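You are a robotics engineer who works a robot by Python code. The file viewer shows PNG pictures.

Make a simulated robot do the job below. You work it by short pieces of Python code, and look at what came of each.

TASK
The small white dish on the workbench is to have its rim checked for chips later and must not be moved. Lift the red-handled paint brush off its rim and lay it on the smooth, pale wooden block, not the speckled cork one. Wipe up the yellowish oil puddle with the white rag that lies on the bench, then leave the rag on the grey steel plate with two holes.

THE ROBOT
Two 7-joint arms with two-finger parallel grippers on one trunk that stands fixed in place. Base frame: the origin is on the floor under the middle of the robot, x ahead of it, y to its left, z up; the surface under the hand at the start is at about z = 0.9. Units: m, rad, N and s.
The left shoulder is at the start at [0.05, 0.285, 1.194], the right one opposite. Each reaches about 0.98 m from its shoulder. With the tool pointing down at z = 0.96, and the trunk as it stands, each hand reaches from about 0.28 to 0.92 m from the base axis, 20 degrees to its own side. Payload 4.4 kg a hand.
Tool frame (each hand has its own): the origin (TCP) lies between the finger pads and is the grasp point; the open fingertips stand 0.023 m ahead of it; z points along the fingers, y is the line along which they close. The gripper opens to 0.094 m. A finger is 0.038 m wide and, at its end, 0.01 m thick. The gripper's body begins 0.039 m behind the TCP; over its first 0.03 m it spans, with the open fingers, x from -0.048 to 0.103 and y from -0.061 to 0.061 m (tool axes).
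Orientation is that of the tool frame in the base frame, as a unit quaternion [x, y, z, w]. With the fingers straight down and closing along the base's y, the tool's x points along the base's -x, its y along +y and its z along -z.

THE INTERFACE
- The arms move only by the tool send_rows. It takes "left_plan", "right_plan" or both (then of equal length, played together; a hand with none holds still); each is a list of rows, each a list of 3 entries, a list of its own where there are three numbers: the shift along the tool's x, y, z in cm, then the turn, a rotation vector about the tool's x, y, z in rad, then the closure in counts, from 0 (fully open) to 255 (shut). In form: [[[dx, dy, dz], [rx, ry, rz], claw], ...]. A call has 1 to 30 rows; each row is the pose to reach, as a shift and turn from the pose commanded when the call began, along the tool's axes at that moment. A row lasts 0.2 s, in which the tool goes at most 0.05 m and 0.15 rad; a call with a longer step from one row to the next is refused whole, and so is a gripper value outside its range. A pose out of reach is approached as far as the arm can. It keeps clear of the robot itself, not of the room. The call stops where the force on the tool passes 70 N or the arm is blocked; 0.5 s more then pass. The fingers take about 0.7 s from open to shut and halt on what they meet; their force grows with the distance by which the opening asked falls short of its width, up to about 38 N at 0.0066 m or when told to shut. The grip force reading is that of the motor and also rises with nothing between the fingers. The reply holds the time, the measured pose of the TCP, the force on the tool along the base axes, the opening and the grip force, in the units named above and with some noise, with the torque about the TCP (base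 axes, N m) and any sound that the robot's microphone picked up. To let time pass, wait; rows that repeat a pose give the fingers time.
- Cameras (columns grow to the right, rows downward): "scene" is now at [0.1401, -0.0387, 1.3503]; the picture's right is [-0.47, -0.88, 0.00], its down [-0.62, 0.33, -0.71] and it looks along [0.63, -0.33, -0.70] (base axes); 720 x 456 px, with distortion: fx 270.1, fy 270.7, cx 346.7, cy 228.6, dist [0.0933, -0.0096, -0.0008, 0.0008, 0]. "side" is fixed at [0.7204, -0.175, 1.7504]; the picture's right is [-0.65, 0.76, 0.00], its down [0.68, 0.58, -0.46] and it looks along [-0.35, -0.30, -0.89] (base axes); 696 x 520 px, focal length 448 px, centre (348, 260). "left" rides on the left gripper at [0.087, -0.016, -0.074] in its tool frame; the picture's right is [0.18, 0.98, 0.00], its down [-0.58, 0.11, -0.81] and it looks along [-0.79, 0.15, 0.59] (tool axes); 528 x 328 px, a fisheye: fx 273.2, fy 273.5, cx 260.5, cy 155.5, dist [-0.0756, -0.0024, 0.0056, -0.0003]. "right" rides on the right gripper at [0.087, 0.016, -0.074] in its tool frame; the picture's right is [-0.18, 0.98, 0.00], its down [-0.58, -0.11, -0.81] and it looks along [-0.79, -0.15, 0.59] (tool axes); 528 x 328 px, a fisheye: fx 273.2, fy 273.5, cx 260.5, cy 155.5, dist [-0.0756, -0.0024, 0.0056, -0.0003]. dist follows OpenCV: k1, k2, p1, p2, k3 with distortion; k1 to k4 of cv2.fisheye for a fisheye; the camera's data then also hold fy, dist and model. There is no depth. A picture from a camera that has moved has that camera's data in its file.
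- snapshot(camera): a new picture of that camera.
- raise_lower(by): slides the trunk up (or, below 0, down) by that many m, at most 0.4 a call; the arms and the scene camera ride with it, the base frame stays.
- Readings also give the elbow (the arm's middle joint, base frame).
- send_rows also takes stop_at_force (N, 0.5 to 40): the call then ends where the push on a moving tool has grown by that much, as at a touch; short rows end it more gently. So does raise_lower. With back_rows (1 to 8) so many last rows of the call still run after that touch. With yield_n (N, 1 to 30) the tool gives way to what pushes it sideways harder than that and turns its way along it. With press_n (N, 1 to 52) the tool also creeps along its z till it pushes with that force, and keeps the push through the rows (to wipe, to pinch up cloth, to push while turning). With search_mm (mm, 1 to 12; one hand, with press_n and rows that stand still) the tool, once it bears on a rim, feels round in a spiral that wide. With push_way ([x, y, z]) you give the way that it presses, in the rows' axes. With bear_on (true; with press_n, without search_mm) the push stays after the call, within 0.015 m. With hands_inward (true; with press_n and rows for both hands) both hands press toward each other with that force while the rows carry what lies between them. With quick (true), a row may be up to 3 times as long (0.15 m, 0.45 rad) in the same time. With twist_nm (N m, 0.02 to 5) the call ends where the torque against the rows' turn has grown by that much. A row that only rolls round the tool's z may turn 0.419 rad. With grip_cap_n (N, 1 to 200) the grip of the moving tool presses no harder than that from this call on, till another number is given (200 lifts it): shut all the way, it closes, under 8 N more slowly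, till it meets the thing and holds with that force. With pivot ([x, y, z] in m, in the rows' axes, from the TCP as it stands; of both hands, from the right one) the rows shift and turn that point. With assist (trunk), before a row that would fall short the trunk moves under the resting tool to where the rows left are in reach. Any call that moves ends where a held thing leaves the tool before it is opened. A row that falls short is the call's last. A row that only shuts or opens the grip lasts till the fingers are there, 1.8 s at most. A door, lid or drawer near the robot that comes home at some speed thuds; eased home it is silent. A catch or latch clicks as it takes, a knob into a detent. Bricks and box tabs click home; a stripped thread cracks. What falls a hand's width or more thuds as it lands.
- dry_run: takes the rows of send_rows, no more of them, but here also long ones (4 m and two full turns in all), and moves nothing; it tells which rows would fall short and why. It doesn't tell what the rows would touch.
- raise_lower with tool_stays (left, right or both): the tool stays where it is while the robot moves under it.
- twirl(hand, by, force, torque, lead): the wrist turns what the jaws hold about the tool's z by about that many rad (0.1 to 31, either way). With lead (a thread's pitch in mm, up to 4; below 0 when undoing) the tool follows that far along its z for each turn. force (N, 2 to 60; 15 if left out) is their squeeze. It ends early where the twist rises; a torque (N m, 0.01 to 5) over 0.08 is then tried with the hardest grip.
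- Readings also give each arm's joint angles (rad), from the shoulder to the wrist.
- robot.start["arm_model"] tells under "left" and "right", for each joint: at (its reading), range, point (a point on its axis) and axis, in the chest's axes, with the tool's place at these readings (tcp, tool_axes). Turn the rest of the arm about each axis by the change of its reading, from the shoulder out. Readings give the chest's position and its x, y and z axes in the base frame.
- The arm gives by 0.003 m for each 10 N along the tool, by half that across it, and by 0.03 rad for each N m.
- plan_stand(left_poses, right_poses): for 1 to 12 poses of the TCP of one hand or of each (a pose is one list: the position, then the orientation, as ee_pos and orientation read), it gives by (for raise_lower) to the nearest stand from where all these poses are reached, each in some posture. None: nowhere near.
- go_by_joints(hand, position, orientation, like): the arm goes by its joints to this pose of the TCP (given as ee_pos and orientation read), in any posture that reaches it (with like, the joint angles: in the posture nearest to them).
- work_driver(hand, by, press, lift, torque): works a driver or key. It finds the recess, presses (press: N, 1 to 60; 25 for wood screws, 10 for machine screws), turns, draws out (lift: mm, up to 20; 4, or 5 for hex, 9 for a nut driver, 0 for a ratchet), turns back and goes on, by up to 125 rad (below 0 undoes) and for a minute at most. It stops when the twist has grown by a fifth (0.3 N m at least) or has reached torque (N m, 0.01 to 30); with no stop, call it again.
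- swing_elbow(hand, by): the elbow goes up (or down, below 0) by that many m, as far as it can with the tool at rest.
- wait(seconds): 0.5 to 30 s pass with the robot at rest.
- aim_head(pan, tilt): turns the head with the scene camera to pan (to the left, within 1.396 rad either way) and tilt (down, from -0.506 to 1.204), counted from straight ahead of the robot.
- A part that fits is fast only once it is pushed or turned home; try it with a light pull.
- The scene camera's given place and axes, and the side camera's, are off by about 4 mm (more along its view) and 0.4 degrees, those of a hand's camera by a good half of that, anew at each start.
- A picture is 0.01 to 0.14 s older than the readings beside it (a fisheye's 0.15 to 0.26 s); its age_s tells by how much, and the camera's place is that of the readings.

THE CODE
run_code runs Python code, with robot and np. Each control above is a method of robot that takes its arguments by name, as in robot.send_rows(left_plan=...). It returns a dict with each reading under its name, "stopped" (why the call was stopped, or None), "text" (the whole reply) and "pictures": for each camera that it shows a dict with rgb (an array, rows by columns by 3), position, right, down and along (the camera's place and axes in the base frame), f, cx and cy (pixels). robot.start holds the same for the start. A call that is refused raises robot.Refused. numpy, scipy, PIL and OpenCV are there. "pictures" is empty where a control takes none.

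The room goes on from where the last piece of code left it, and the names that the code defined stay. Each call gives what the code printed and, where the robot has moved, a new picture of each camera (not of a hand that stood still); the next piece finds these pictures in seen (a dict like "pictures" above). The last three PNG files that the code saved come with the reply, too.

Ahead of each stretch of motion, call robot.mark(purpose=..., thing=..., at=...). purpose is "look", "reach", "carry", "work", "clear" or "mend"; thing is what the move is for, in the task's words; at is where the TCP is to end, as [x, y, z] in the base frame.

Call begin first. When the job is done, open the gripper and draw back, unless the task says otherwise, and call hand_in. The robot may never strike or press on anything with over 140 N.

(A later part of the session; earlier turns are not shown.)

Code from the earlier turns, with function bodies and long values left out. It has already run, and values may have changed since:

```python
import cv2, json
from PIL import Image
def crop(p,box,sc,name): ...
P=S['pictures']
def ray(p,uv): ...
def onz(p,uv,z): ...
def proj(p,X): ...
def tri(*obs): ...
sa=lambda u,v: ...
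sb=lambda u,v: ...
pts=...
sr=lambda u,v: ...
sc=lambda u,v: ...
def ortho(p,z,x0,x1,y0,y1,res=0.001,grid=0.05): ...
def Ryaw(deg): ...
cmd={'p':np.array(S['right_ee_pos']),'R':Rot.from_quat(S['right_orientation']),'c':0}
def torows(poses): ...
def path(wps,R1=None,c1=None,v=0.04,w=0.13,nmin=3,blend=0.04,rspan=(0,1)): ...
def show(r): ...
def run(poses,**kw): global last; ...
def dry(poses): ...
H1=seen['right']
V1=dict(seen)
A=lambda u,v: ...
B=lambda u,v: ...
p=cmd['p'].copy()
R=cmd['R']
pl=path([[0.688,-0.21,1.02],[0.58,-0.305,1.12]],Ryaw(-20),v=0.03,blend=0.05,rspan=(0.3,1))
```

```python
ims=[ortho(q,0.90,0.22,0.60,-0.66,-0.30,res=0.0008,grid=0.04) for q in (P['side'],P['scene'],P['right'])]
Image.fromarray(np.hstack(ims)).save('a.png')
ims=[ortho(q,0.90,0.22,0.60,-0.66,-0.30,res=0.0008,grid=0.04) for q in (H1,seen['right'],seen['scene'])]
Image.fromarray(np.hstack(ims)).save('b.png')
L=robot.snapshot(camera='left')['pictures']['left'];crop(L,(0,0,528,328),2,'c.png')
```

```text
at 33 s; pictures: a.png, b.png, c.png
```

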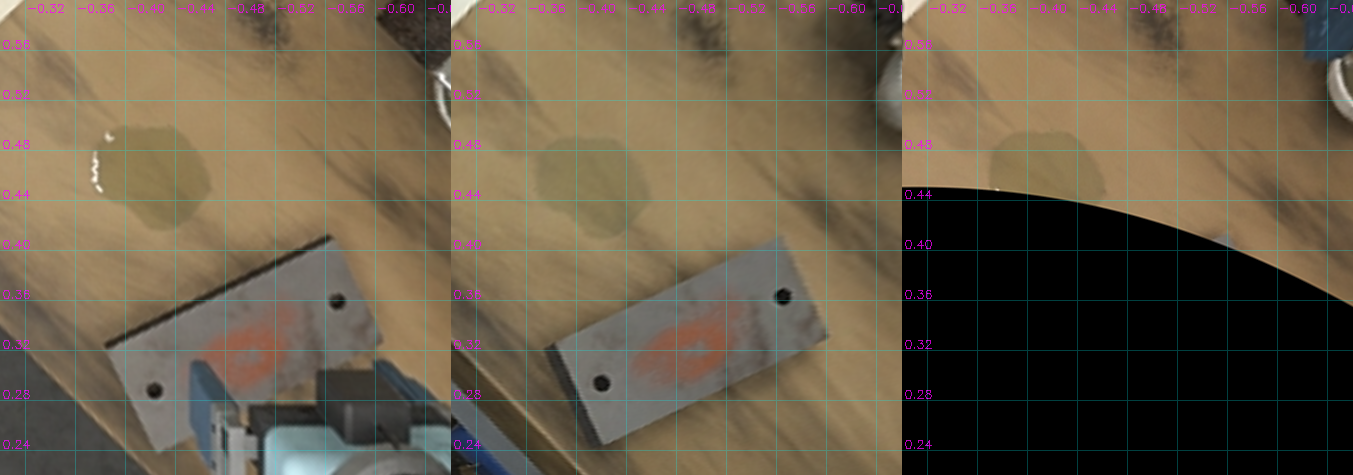

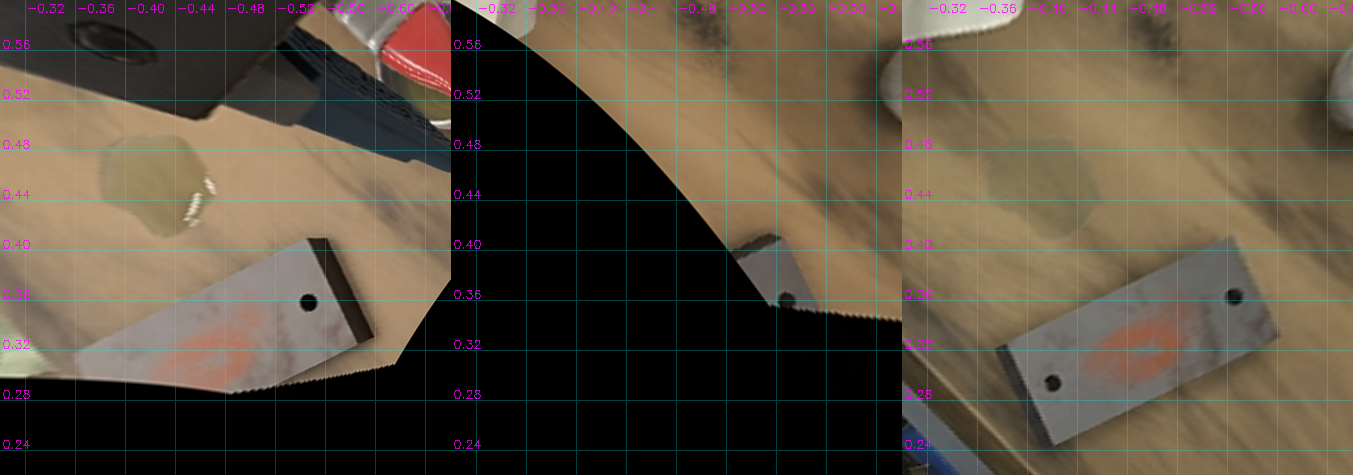

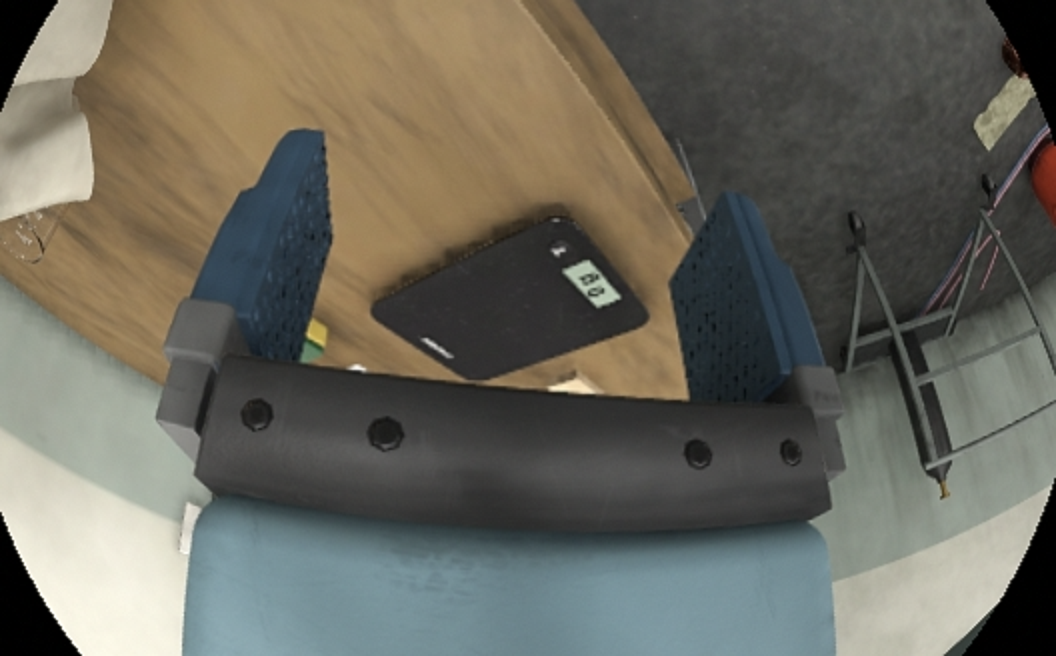

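```python
robot.mark(purpose="carry",thing="white rag",at=[0.490,-0.392,0.927])
pl=path([[0.490,-0.392,0.975],[0.490,-0.392,0.94]],Ryaw(-45),v=0.03,blend=0.03,rspan=(0,0.6))
print(len(pl));dry(pl)
r=run(pl)
crop(robot.snapshot(camera='scene')['pictures']['scene'],(300,110,550,310),4,'b.png')
```

```text
10
every row is in reach
stopped: None t 35.1
  ee_pos [0.49, -0.391, 0.9375]
  orientation [0.381, 0.925, -0.001, -0.001]
  ft_force [0.9, 1.1, 3.4]
  wrist_torque [-0.03, -0.03, 0.04]
  finger_gap 0.0024
  finger_force 37.6
  joint angles [1.201, 1.211, -1.384, 2.044, 1.384, -1.489, 1.609]
  elbow [0.2051, -0.673, 1.1362]
["right joints allow a turn about the tool's z of: [1.396, -4.538]", 'chest position: [-0.0003, -0.0001, 1.1935]']
at 35 s; pictures: scene, right, side, b.png
```

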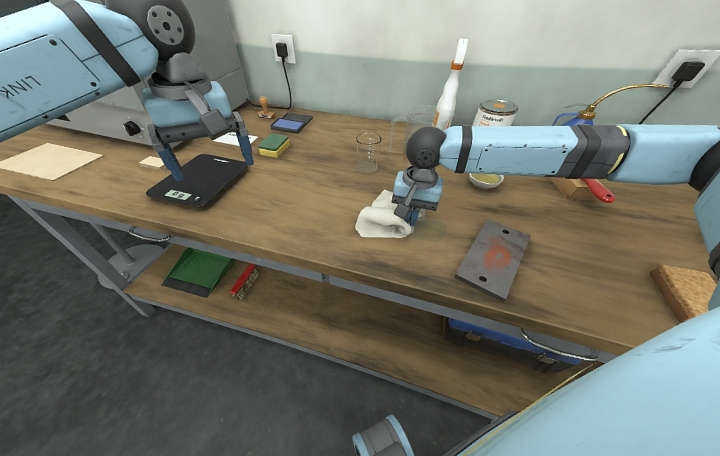

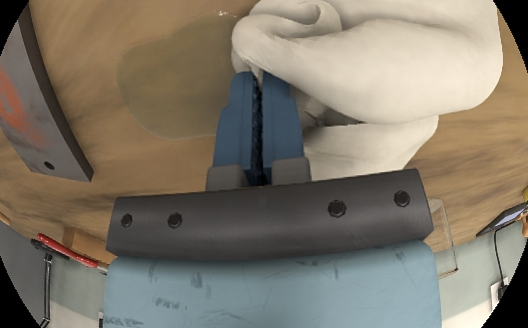

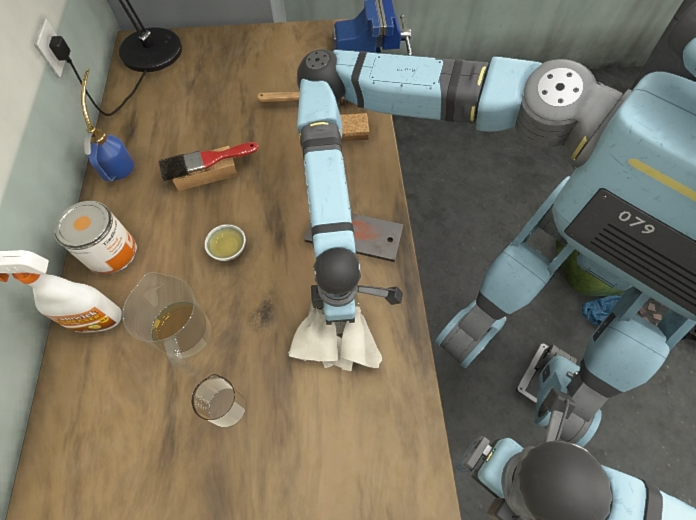

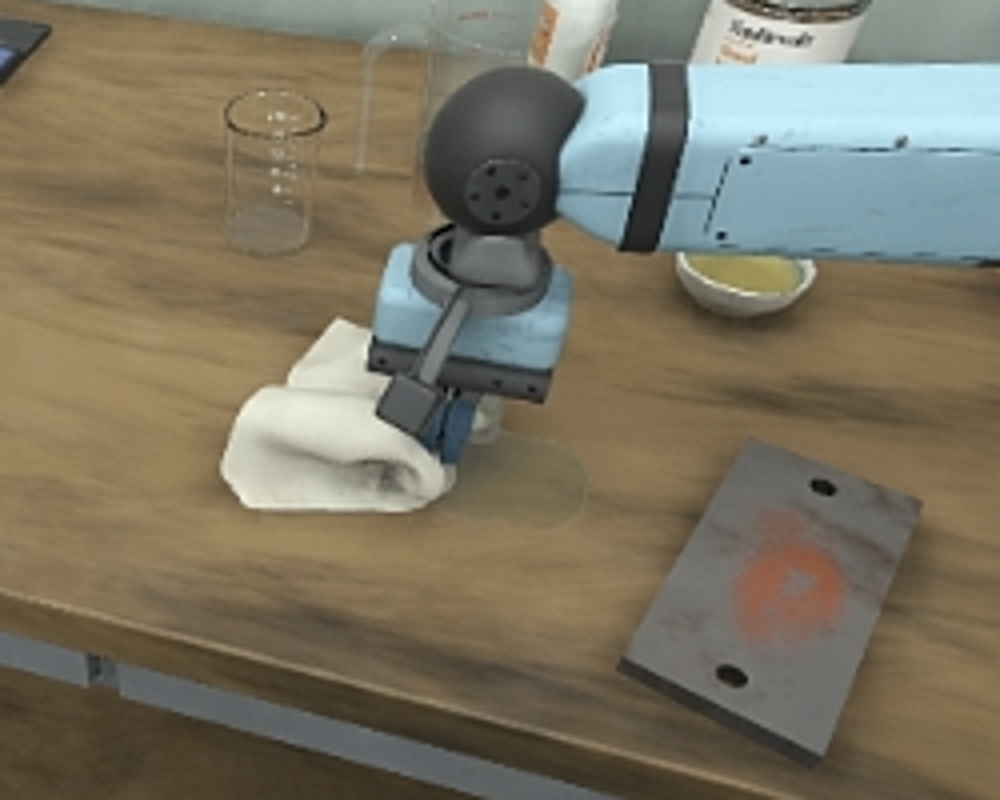

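```python
pc=np.array([0.456,-0.419,cmd['p'][2]]);R=cmd['R'];ex=R.apply([1,0,0]);ey=R.apply([0,1,0])
d0=cmd['p']-pc;a0,b0=d0@ex,d0@ey
pl=[]
for i in range(1,31):
    t=i/30
    pl.append((pc+ex*(a0*(1-t)+0.028*np.sin(2*np.pi*2.5*t))+ey*(b0+(-0.056-b0)*t),R,255))
robot.mark(purpose="work",thing="oil puddle",at=pl[-1][0].tolist())
r=run(pl,press_n=7)
crop(robot.snapshot(camera='scene')['pictures']['scene'],(300,110,550,310),4,'b.png')
```

```text
stopped: None t 41.7
  ee_pos [0.4142, -0.4571, 0.9294]
  orientation [0.381, 0.925, 0.0, -0.003]
  ft_force [-1.1, 3.9, 5.2]
  wrist_torque [0.06, 0.03, -0.01]
  finger_gap 0.0024
  finger_force 37.7
  joint angles [1.08, 1.468, -1.34, 2.173, 1.389, -1.389, 1.496]
  elbow [0.106, -0.6977, 1.1663]
["right joints allow a turn about the tool's z of: [1.396, -4.363]", 'chest position: [-0.0004, 0.0001, 1.1934]']
at 42 s; pictures: scene, right, side, b.png
```

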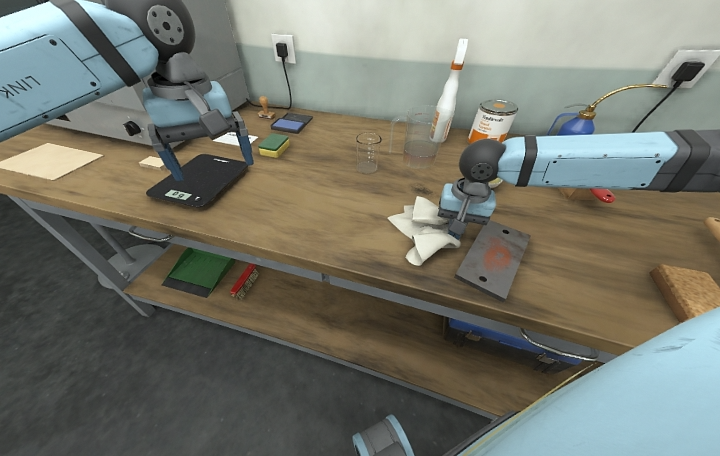

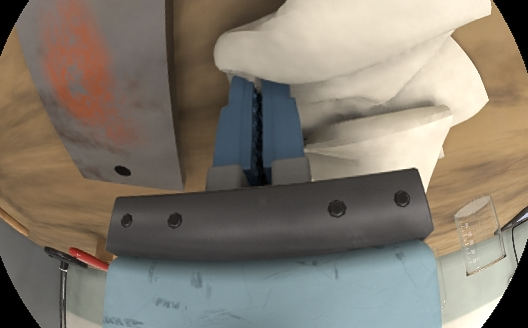

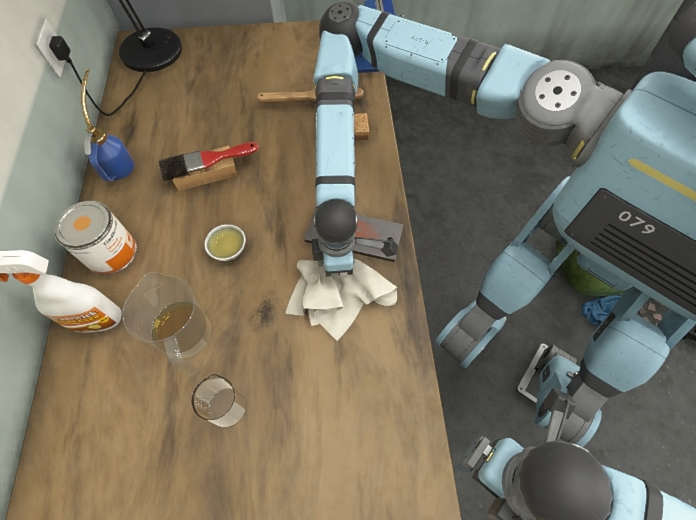

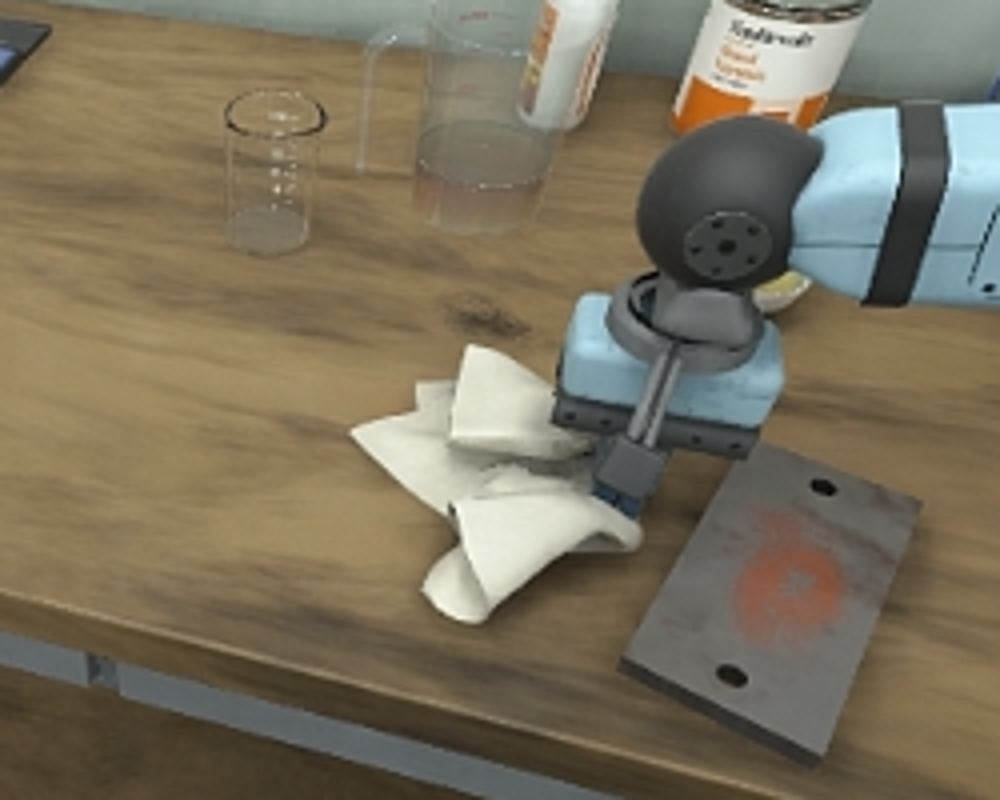

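```python
pc=np.array([0.456,-0.419,cmd['p'][2]]);R=cmd['R']
d0=cmd['p']-pc;r0=np.hypot(*d0[:2]);th0=np.arctan2(d0[1],d0[0])
pl=[]
for i in range(1,31):
    t=i/30;u=0.75*t+0.25*t*t
    rr=np.interp(u,[0,0.12,0.5,1],[r0,0.042,0.038,0.010]);th=th0+2*np.pi*2*u
    pl.append((pc+rr*np.array([np.cos(th),np.sin(th),0]),R,255))
robot.mark(purpose="work",thing="oil puddle",at=pl[-1][0].tolist())
r=run(pl,press_n=7)
crop(robot.snapshot(camera='scene')['pictures']['scene'],(300,110,550,310),4,'b.png')
```

```text
stopped: None t 48.1
  ee_pos [0.4485, -0.4251, 0.9291]
  orientation [0.38, 0.925, 0.001, -0.003]
  ft_force [-2.4, 3.3, 7.7]
  wrist_torque [0.09, 0.12, 0.01]
  finger_gap 0.0024
  finger_force 37.7
  joint angles [1.025, 1.337, -1.244, 2.117, 1.367, -1.459, 1.552]
  elbow [0.1546, -0.6893, 1.1385]
["right joints allow a turn about the tool's z of: [1.396, -4.538]", 'chest position: [-0.0007, 0.0003, 1.1934]']
at 48 s; pictures: scene, right, side, b.png
```

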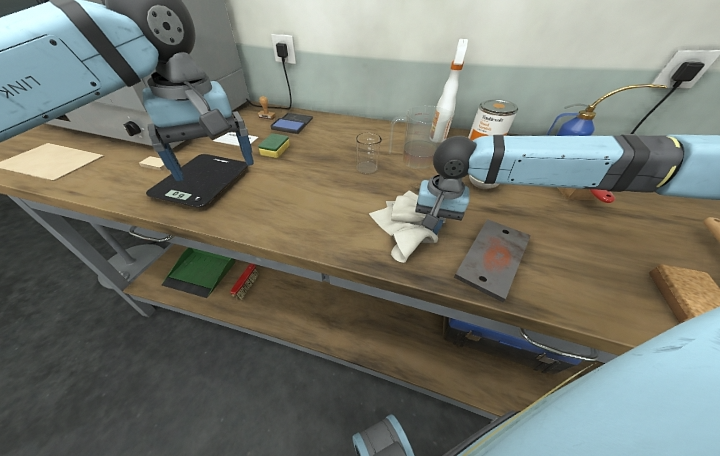

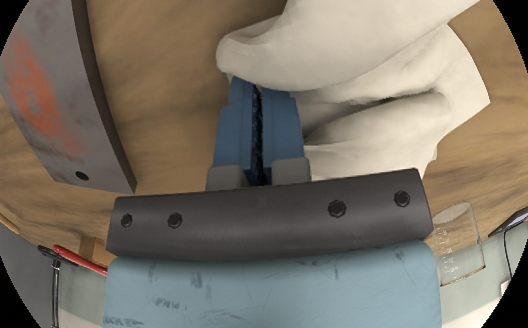

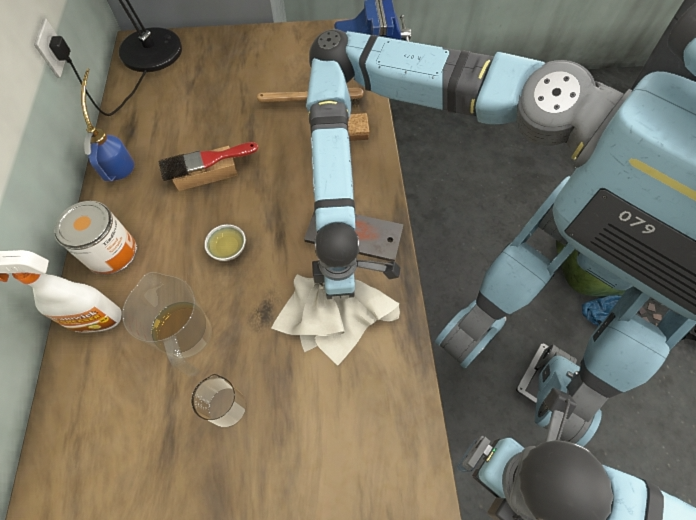

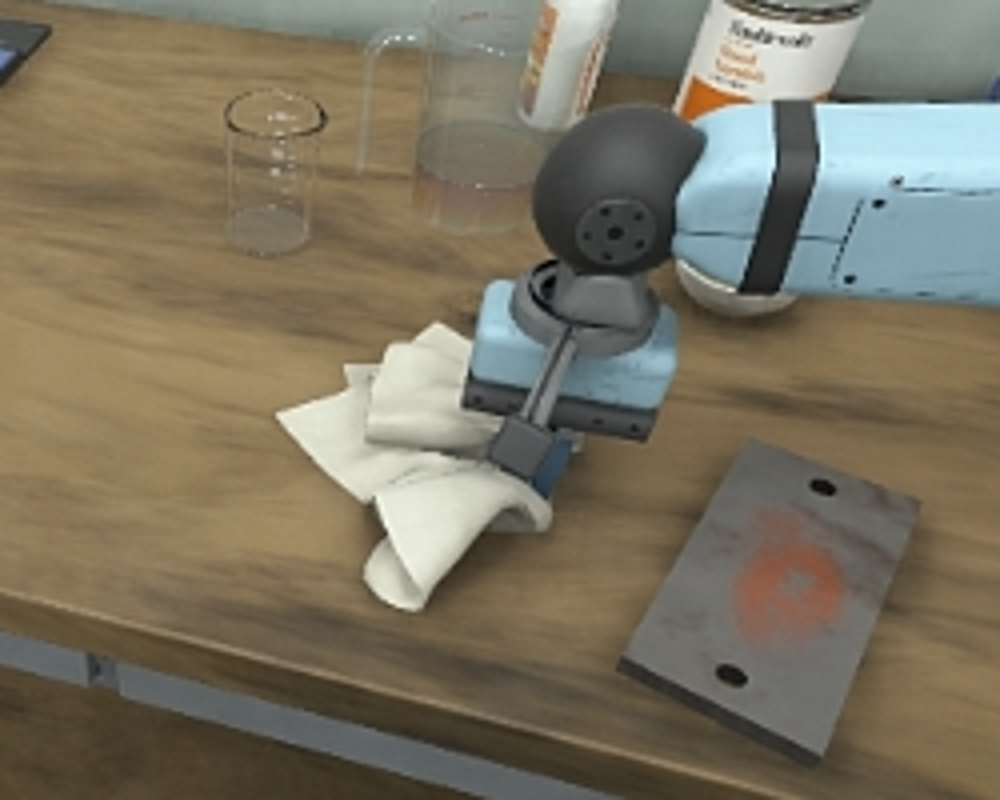

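```python
robot.mark(purpose="carry",thing="white rag",at=[0.31,-0.495,0.955])
pl=path([[0.452,-0.422,1.10],[0.335,-0.484,1.125]],Ryaw(-64),v=0.03,blend=0.05,rspan=(0.4,1))
print(len(pl));t=robot.dry_run(right_plan=torows(pl))['text'];print(t)
if 'every row is in reach' in t:
    r=run(pl)
    V={k:robot.snapshot(camera=k)['pictures'][k] for k in ('scene','side','right')}
    ims=[ortho(q,0.90,0.30,0.66,-0.58,-0.22,res=0.0008,grid=0) for q in (P['side'],V['side'],V['scene'])]
    Image.fromarray(np.hstack(ims)).save('a.png')
    crop(V['scene'],(380,110,660,320),4,'b.png')
```

```text
12
every row is in reach
stopped: None t 50.9
  ee_pos [0.3364, -0.4831, 1.1222]
  orientation [0.531, 0.847, -0.003, 0.001]
  ft_force [0.5, -0.6, -1.0]
  wrist_torque [0.04, -0.02, 0.04]
  finger_gap 0.0024
  finger_force 37.7
  joint angles [1.295, 1.721, -1.03, 2.334, 1.784, -1.738, 1.761]
  elbow [0.0097, -0.7008, 1.2158]
["right joints allow a turn about the tool's z of: [1.222, -4.712]", 'chest position: [0.0, -0.0003, 1.1921]']
at 52 s; pictures: scene, right, side, a.png, b.png
```

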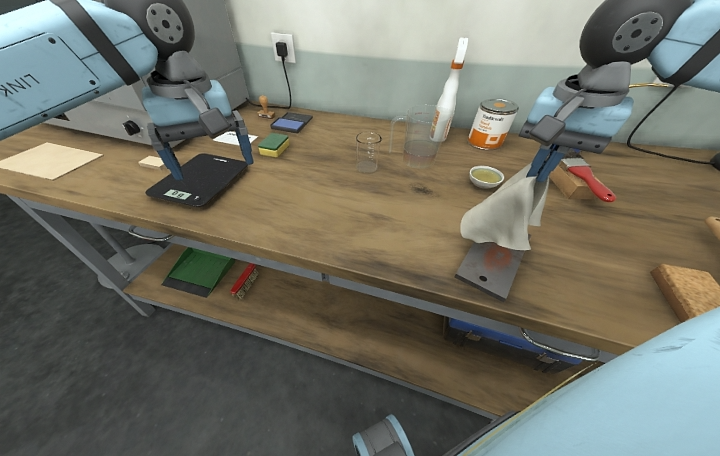

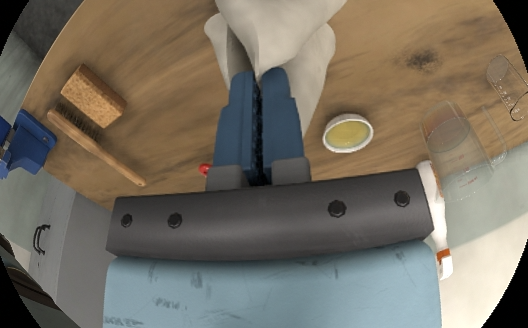

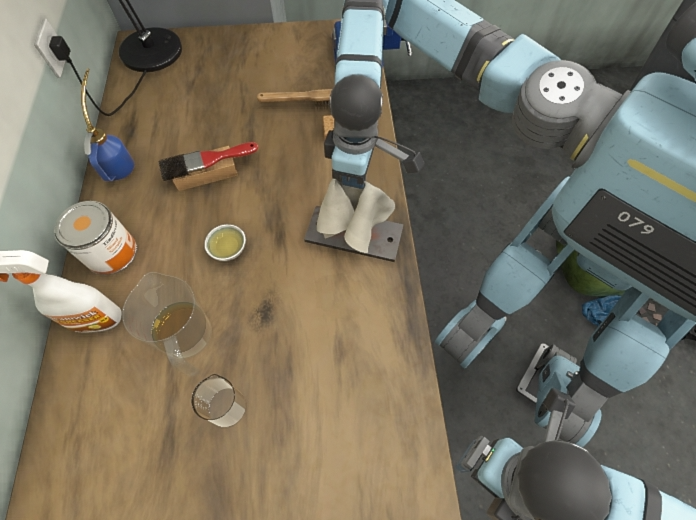

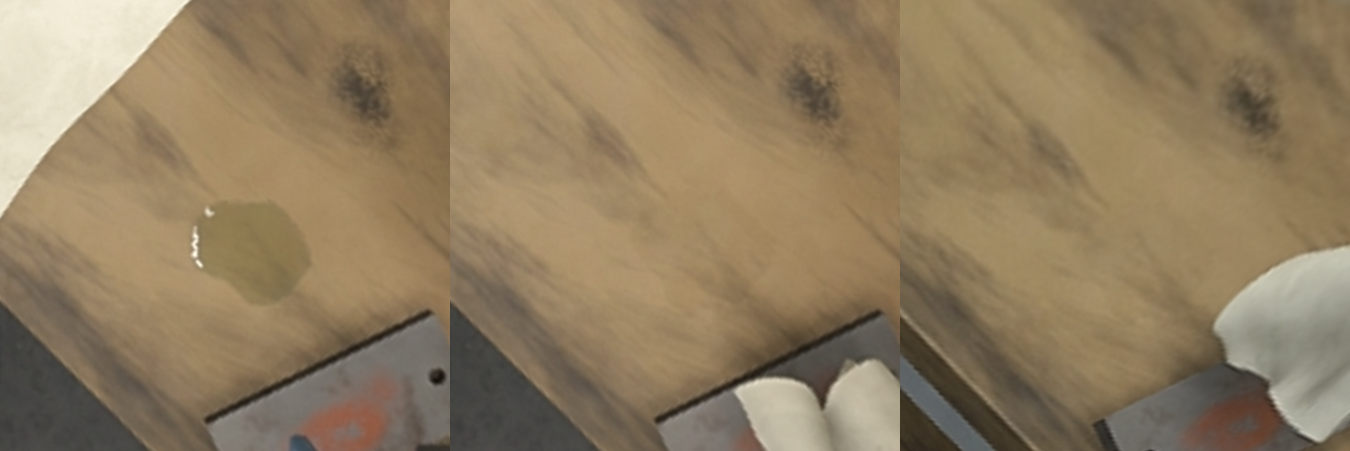

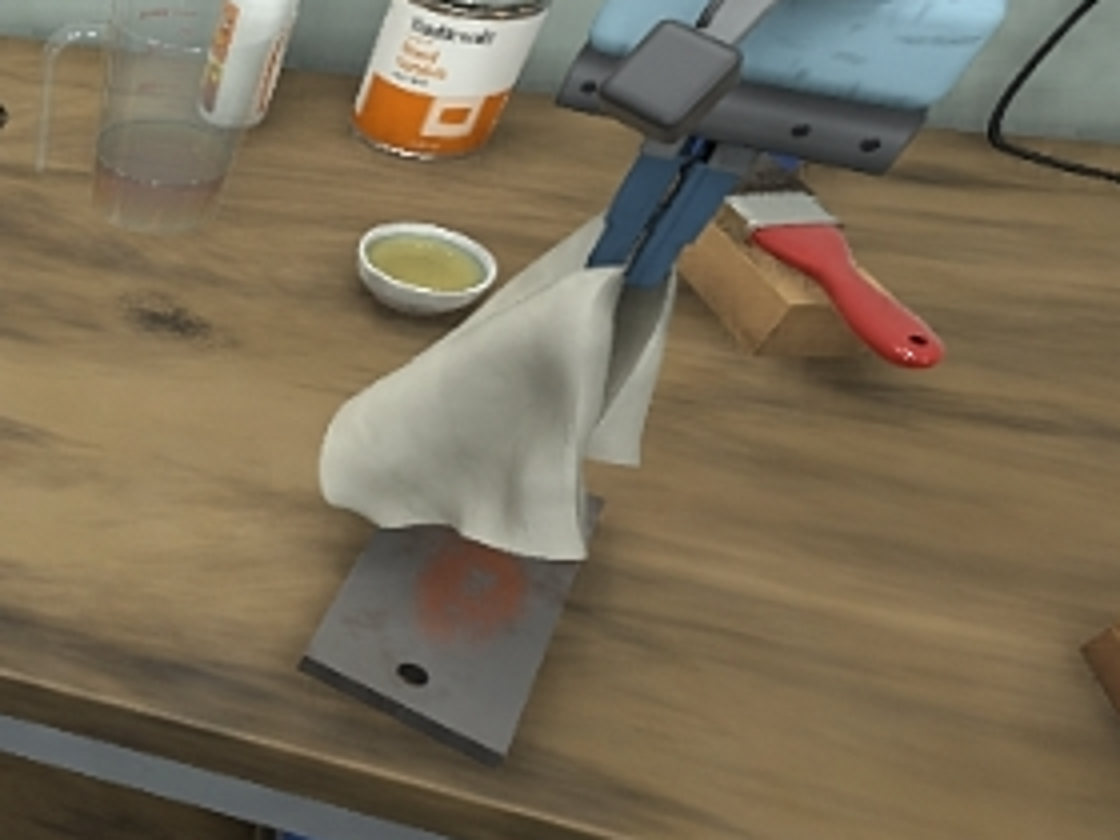

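```python
def avg(cam,n=6):
    qs=[robot.snapshot(camera=cam)['pictures'][cam] for _ in range(n)]
    q=dict(qs[-1]);q['rgb']=np.mean([x['rgb'].astype('f4') for x in qs],0).astype('f4');return q
As=avg('side');Ac=avg('scene',4)
def panel(q):
    q=dict(q);q['rgb']=q['rgb'].astype('f4')
    o=ortho(q,0.90,0.36,0.60,-0.54,-0.30,res=0.0006,grid=0)
    m=np.median(o.reshape(-1,3),0)
    a=np.clip((o-m)*4+128,0,255)
    g=cv2.GaussianBlur(o,(0,0),3);rt=g[...,1]/g[...,0];rb=g[...,2]/g[...,1]
    b=np.clip((rt-np.median(rt))*2500+128,0,255);c=np.clip((rb-np.median(rb))*1500+128,0,255)
    print('G/R',rt[200:270,160:240].mean(),np.median(rt),'B/G',rb[200:270,160:240].mean(),np.median(rb))
    return np.vstack([a,np.dstack([b]*3),np.dstack([c]*3)]).astype('u1')
Image.fromarray(np.hstack([panel(P['side']),panel(As),panel(Ac)])).save('a.png')
```

```text
G/R 0.8649299 0.84682333 B/G 0.6610066 0.73182255
G/R 0.8449496 0.8449495 B/G 0.72438556 0.73097074
G/R 0.86573815 0.8626615 B/G 0.7200737 0.72202986
at 53 s; pictures: a.png
```

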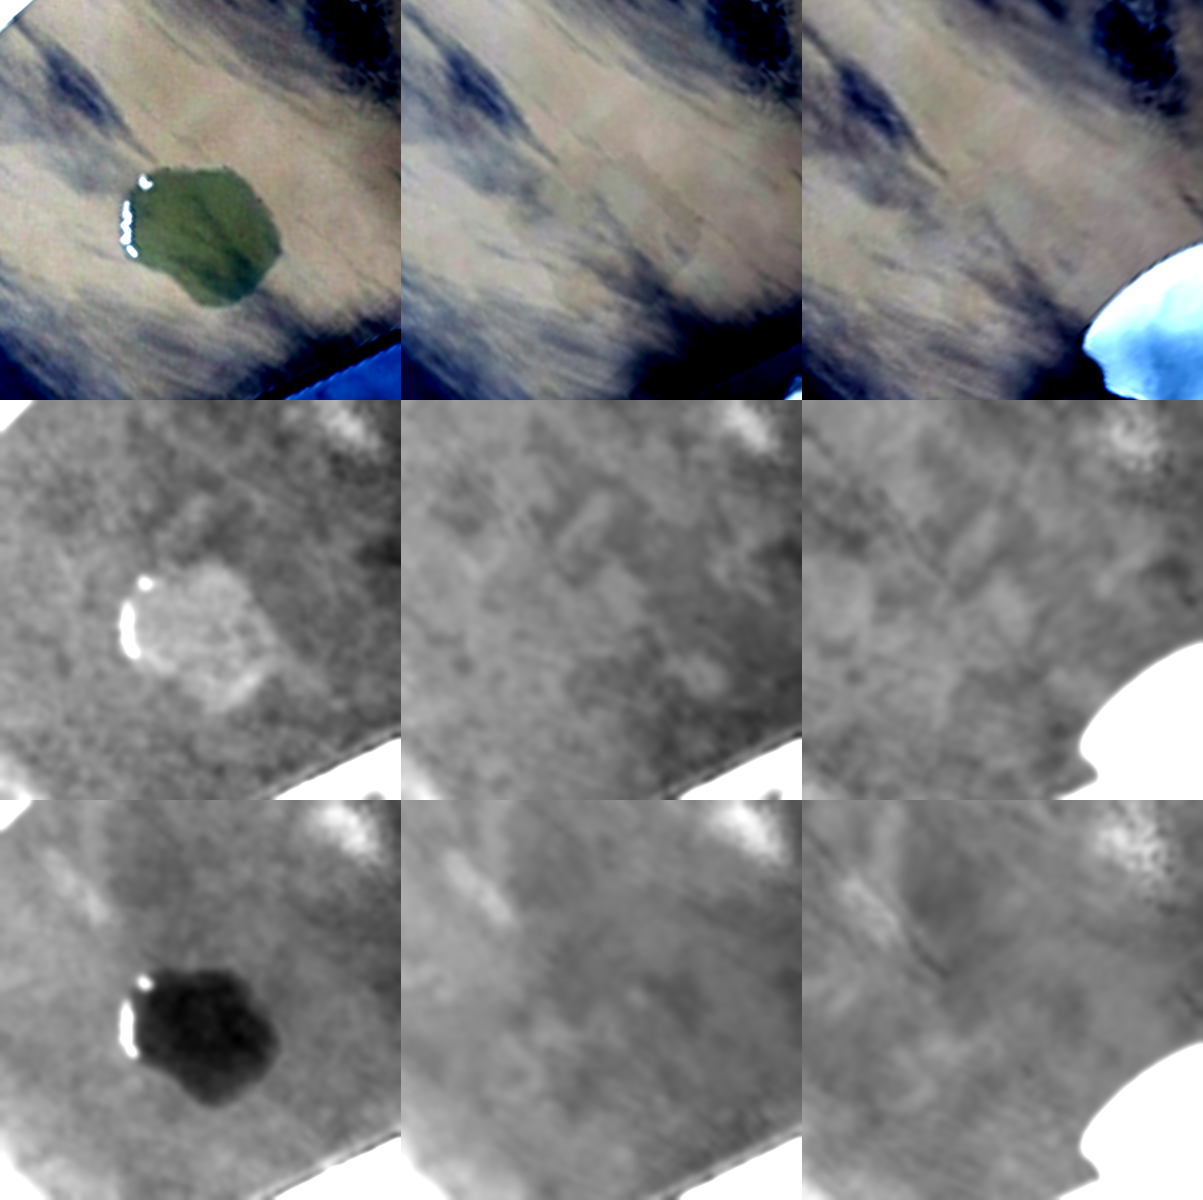

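```python
def O(q):
    q=dict(q);q['rgb']=q['rgb'].astype('f4');return ortho(q,0.90,0.36,0.60,-0.54,-0.30,res=0.0005,grid=0)
out=[]
for now,bef in [(O(As),(O(P['side'])+O(V1['side']))/2),(O(Ac),(O(P['scene'])+O(V1['scene']))/2)]:
    ra=cv2.GaussianBlur(now,(0,0),2.5)/cv2.GaussianBlur(bef,(0,0),2.5);ra/=np.median(ra.reshape(-1,3),0)
    out.append(np.clip((ra-1)*1500+128,0,255).astype('u1'))
    print(ra[260,300:400:8].mean(1))
Image.fromarray(np.hstack(out)).save('a.png')
q=dict(As);q['rgb']=np.clip((As['rgb']-np.median(As['rgb'][270:330,310:370].reshape(-1,3),0))*4+140,0,255).astype('u1');crop(q,(280,250,400,350),8,'b.png')
```

```text
[1.1626 1.1492 1.1293 1.0428 0.9535 0.9457 0.9425 0.9463 0.9624 0.9603
 0.9557 0.9506 0.9553]
[0.9986 0.9733 0.9684 0.9807 0.9864 0.9787 0.9675 0.9681 0.9731 0.9613
 0.9609 0.969  0.9668]
at 53 s; pictures: a.png, b.png
```

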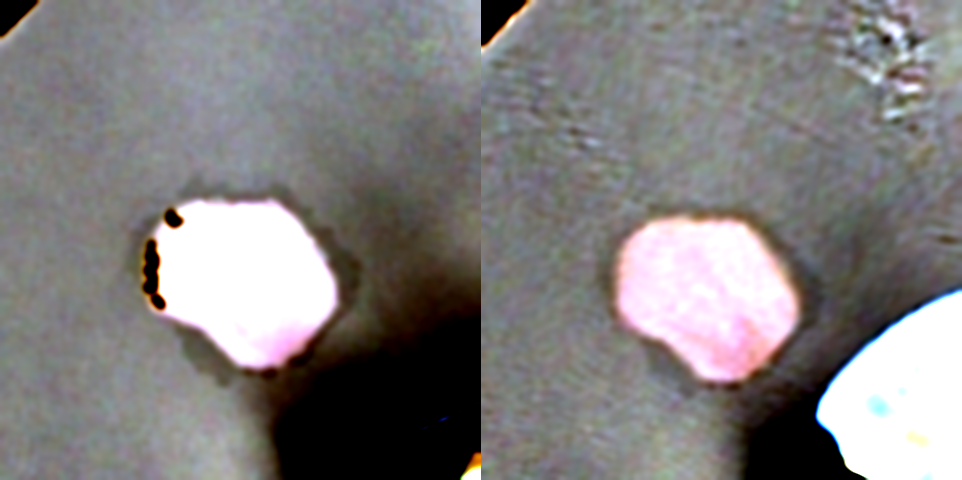

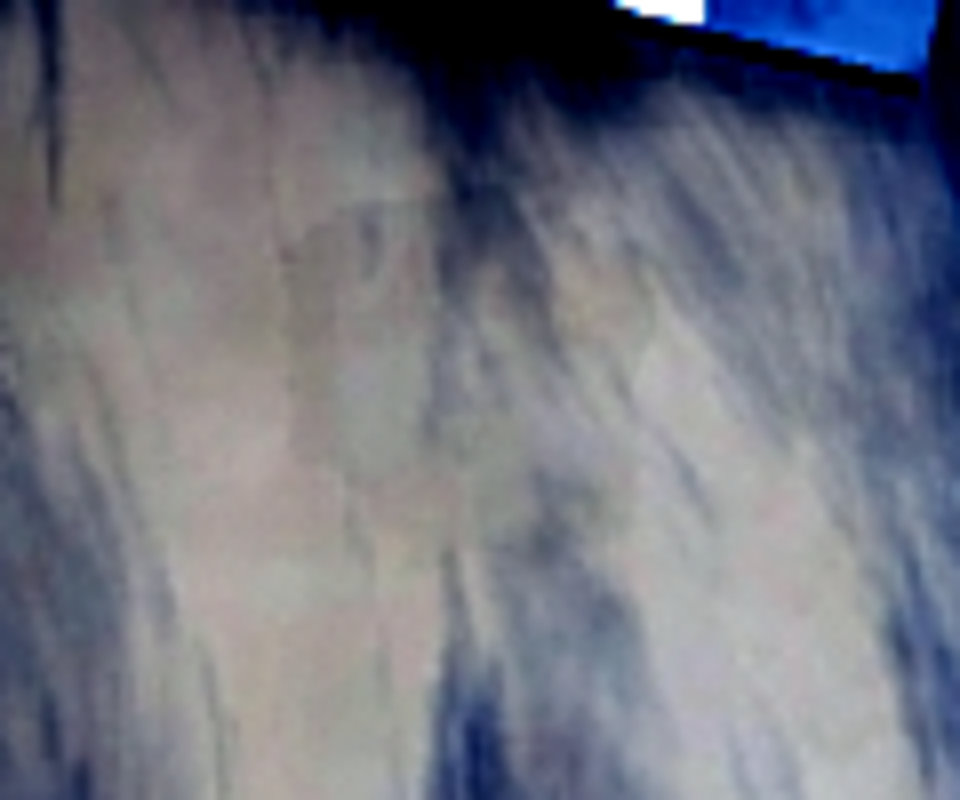

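```python
now=O(As);bef=(O(P['side'])+O(V1['side']))/2
gn=cv2.GaussianBlur(now,(0,0),3);gb=cv2.GaussianBlur(bef,(0,0),3)
ra=gn/gb
pud=(ra[...,2]>1.12*np.median(ra[...,2])).astype('u1');pud[400:]=0;pud[:150]=0
inner=cv2.erode(pud,np.ones((21,21),'u1'))>0
dist=cv2.distanceTransform(1-pud,cv2.DIST_L2,5)
ring=(dist>35)&(dist<75)
yy,xx=np.mgrid[:ra.shape[0],:ra.shape[1]];xx=(xx-240)/200;yy=(yy-280)/200
ring&=~((yy>0.4)&(xx>-0.05))
Bs=np.stack([xx**i*yy**j for i in range(3) for j in range(3-i)],-1)
ill=np.dstack([Bs@np.linalg.lstsq(Bs[ring],ra[...,k][ring],rcond=None)[0] for k in range(3)])
rn=ra/ill
for lo,hi in [(4,8),(8,12),(12,16),(16,20),(20,26),(26,35)]:
    m=(dist>lo)&(dist<=hi)&(yy<0.2)&(xx>-0.25);print(lo,hi,rn[m].mean(0))
print('inside',rn[inner].mean(0),gb[inner].mean(0),(gn/ill)[inner].mean(0))
res=rn.copy()
for k in range(3):
    co=np.polyfit((gn/ill)[...,k][inner],gb[...,k][inner],1);print(co)
    res[...,k][inner]=((gn/ill)[...,k]/((gb[...,k]-co[1])/co[0]))[inner]-0.02
Image.fromarray(cv2.resize(np.clip((res-1)*2500+150,0,255).astype('u1'),None,fx=2,fy=2)).save('a.png')
```

```text
4 8 [1.0396 1.0262 1.0384]
8 12 [1.001  0.9928 0.9925]
12 16 [0.9899 0.9854 0.9828]
16 20 [0.9905 0.9883 0.9868]
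20 26 [0.995  0.994  0.9939]
26 35 [1.0015 1.0014 1.0024]
inside [1.151  1.1243 1.2372] [142.4227 123.1761  81.4839] [163.9221 138.4842 100.7982]
[ 0.7458 20.1703]
[ 0.7158 24.0452]
[ 0.5663 24.4066]
at 53 s; pictures: a.png
```

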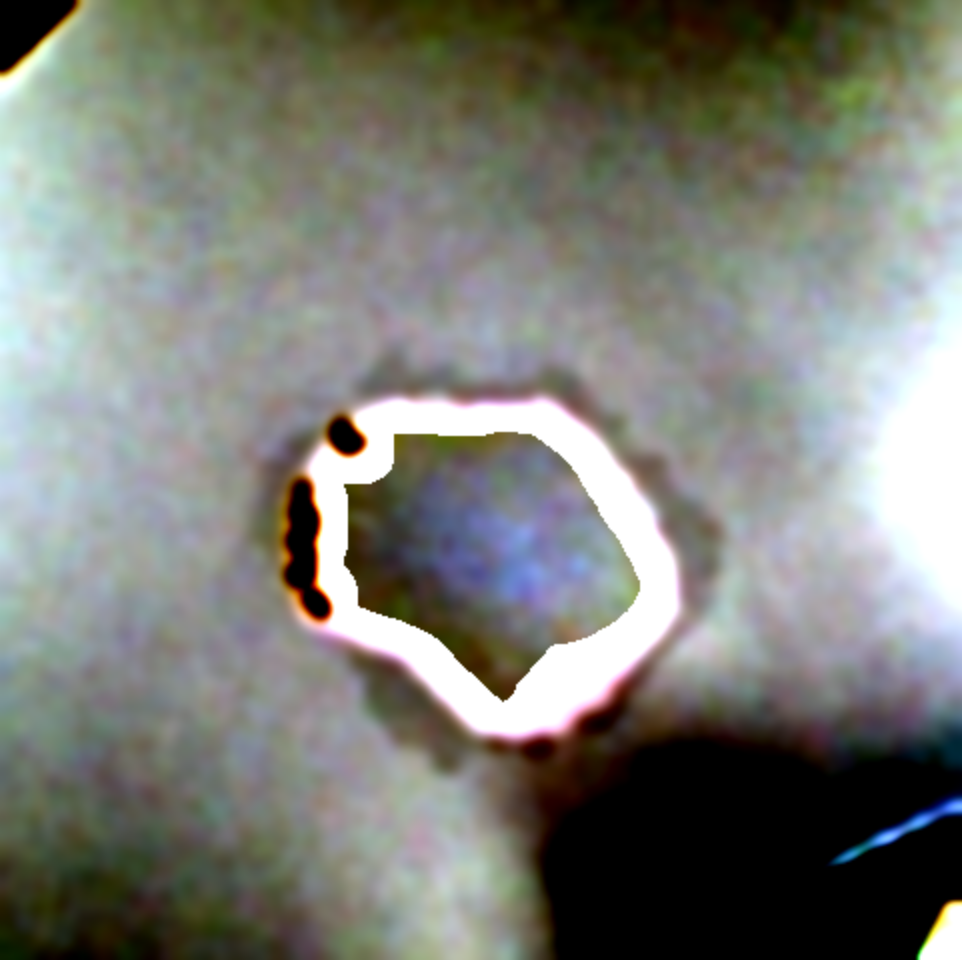

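```python
crop(V['side'],(290,160,420,275),8,'a.png')
Rp=Ryaw(-64.5);plc=np.array([0.326,-0.487,0.91])
def epi(pa,uv,pb,im,box,scl,lab):
    for z in np.arange(0.90,1.10,0.02):
        X=onz(pa,uv,z);u=(proj(pb,X)[0]+.5-np.array(box[:2]))*scl
        cv2.circle(im,tuple(u.astype(int).tolist()),2,(255,0,0),-1);cv2.putText(im,'%s%.2f'%(lab,z),tuple((u+[4,0]).astype(int).tolist()),0,.35,(0,0,255),1)
im=np.array(Image.open('a.png'))
for lab,uv in [('a',(526.5,249.5)),('b',(539.5,226)),('c',(461,232)),('d',(476,242))]:
    epi(V['scene'],uv,V['side'],im,(290,160),8,lab)
    print(lab,[Rp.inv().apply(onz(V['scene'],uv,z)-plc).round(3).tolist() for z in (0.92,0.96,1.0)])
Image.fromarray(im).save('a.png')
for k in ['plate c1','plate c2','plate c3','plate c4']: print(onz(*sa(*pts[k][0]),0.91),onz(*sb(*pts[k][1]),0.91))
```

```text
a [[-0.029, -0.045, -0.01], [0.019, -0.039, -0.05], [0.067, -0.032, -0.09]]
b [[-0.118, -0.051, -0.01], [-0.062, -0.044, -0.05], [-0.005, -0.037, -0.09]]
c [[-0.002, 0.075, -0.01], [0.043, 0.07, -0.05], [0.089, 0.065, -0.09]]
d [[0.009, 0.04, -0.01], [0.053, 0.038, -0.05], [0.097, 0.037, -0.09]]
[ 0.4134 -0.5609  0.91  ] [ 0.4044 -0.5512  0.91  ]
[ 0.3257 -0.3827  0.91  ] [ 0.3209 -0.3744  0.91  ]
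[ 0.2432 -0.4228  0.91  ] [ 0.2427 -0.4141  0.91  ]
[ 0.332  -0.6006  0.91  ] [ 0.3264 -0.5899  0.91  ]
at 53 s; pictures: a.png
```

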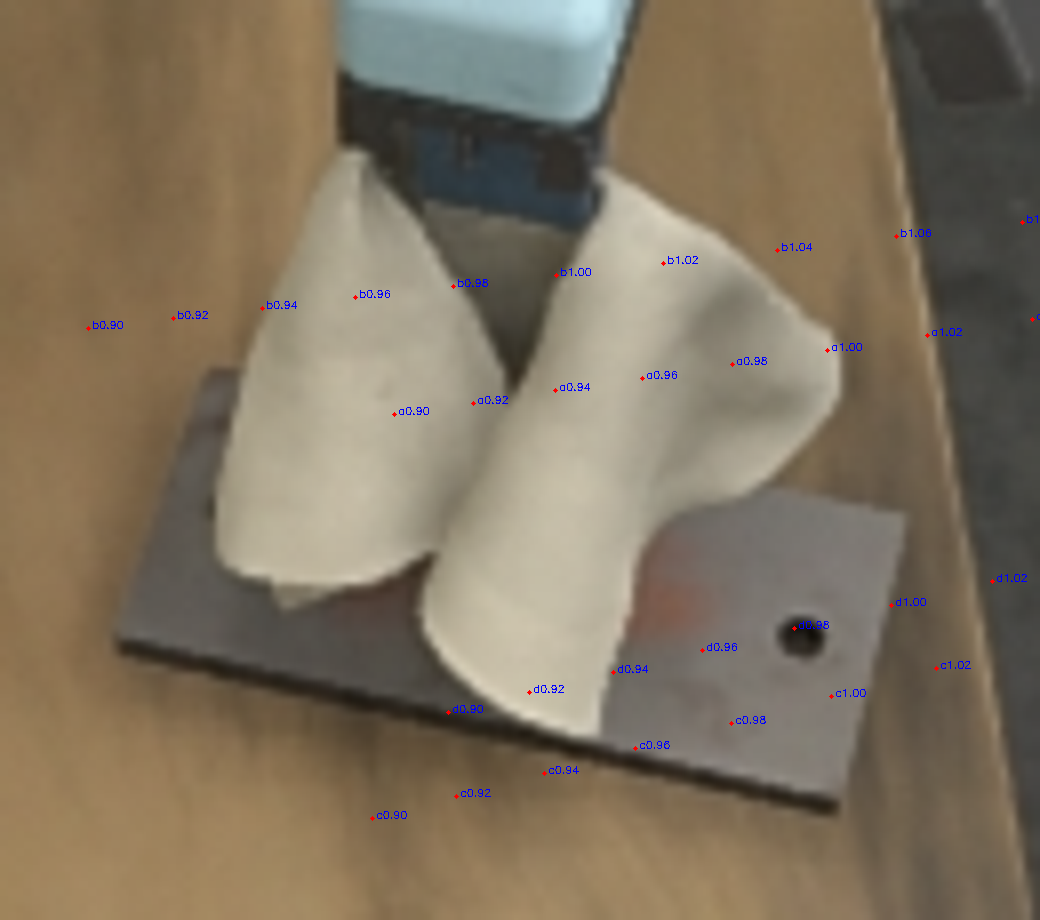

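```python
W=lambda a,b,z: np.r_[(plc+Rp.apply([a,b,0]))[:2],z]
robot.mark(purpose="carry",thing="white rag",at=W(-0.004,-0.03,0.955).tolist())
r=run(path([W(-0.004,-0.012,1.09),W(-0.004,-0.026,0.995)],v=0.02))
V={k:robot.snapshot(camera=k)['pictures'][k] for k in ('scene','side')}
crop(V['side'],(280,160,430,290),7,'a.png');crop(V['scene'],(400,150,620,320),5,'b.png')
```

```text
stopped: None t 55.5
  ee_pos [0.3051, -0.5031, 0.9913]
  orientation [0.531, 0.847, -0.003, 0.001]
  ft_force [0.1, -0.5, 0.5]
  wrist_torque [0.03, -0.02, 0.05]
  finger_gap 0.0024
  finger_force 37.9
  joint angles [1.094, 1.85, -1.297, 2.395, 1.515, -1.354, 1.688]
  elbow [-0.0328, -0.6962, 1.2457]
["right joints allow a turn about the tool's z of: [1.222, -4.538]", 'chest position: [-0.0001, -0.0003, 1.1922]']
at 55 s; pictures: scene, right, side, a.png, b.png
```

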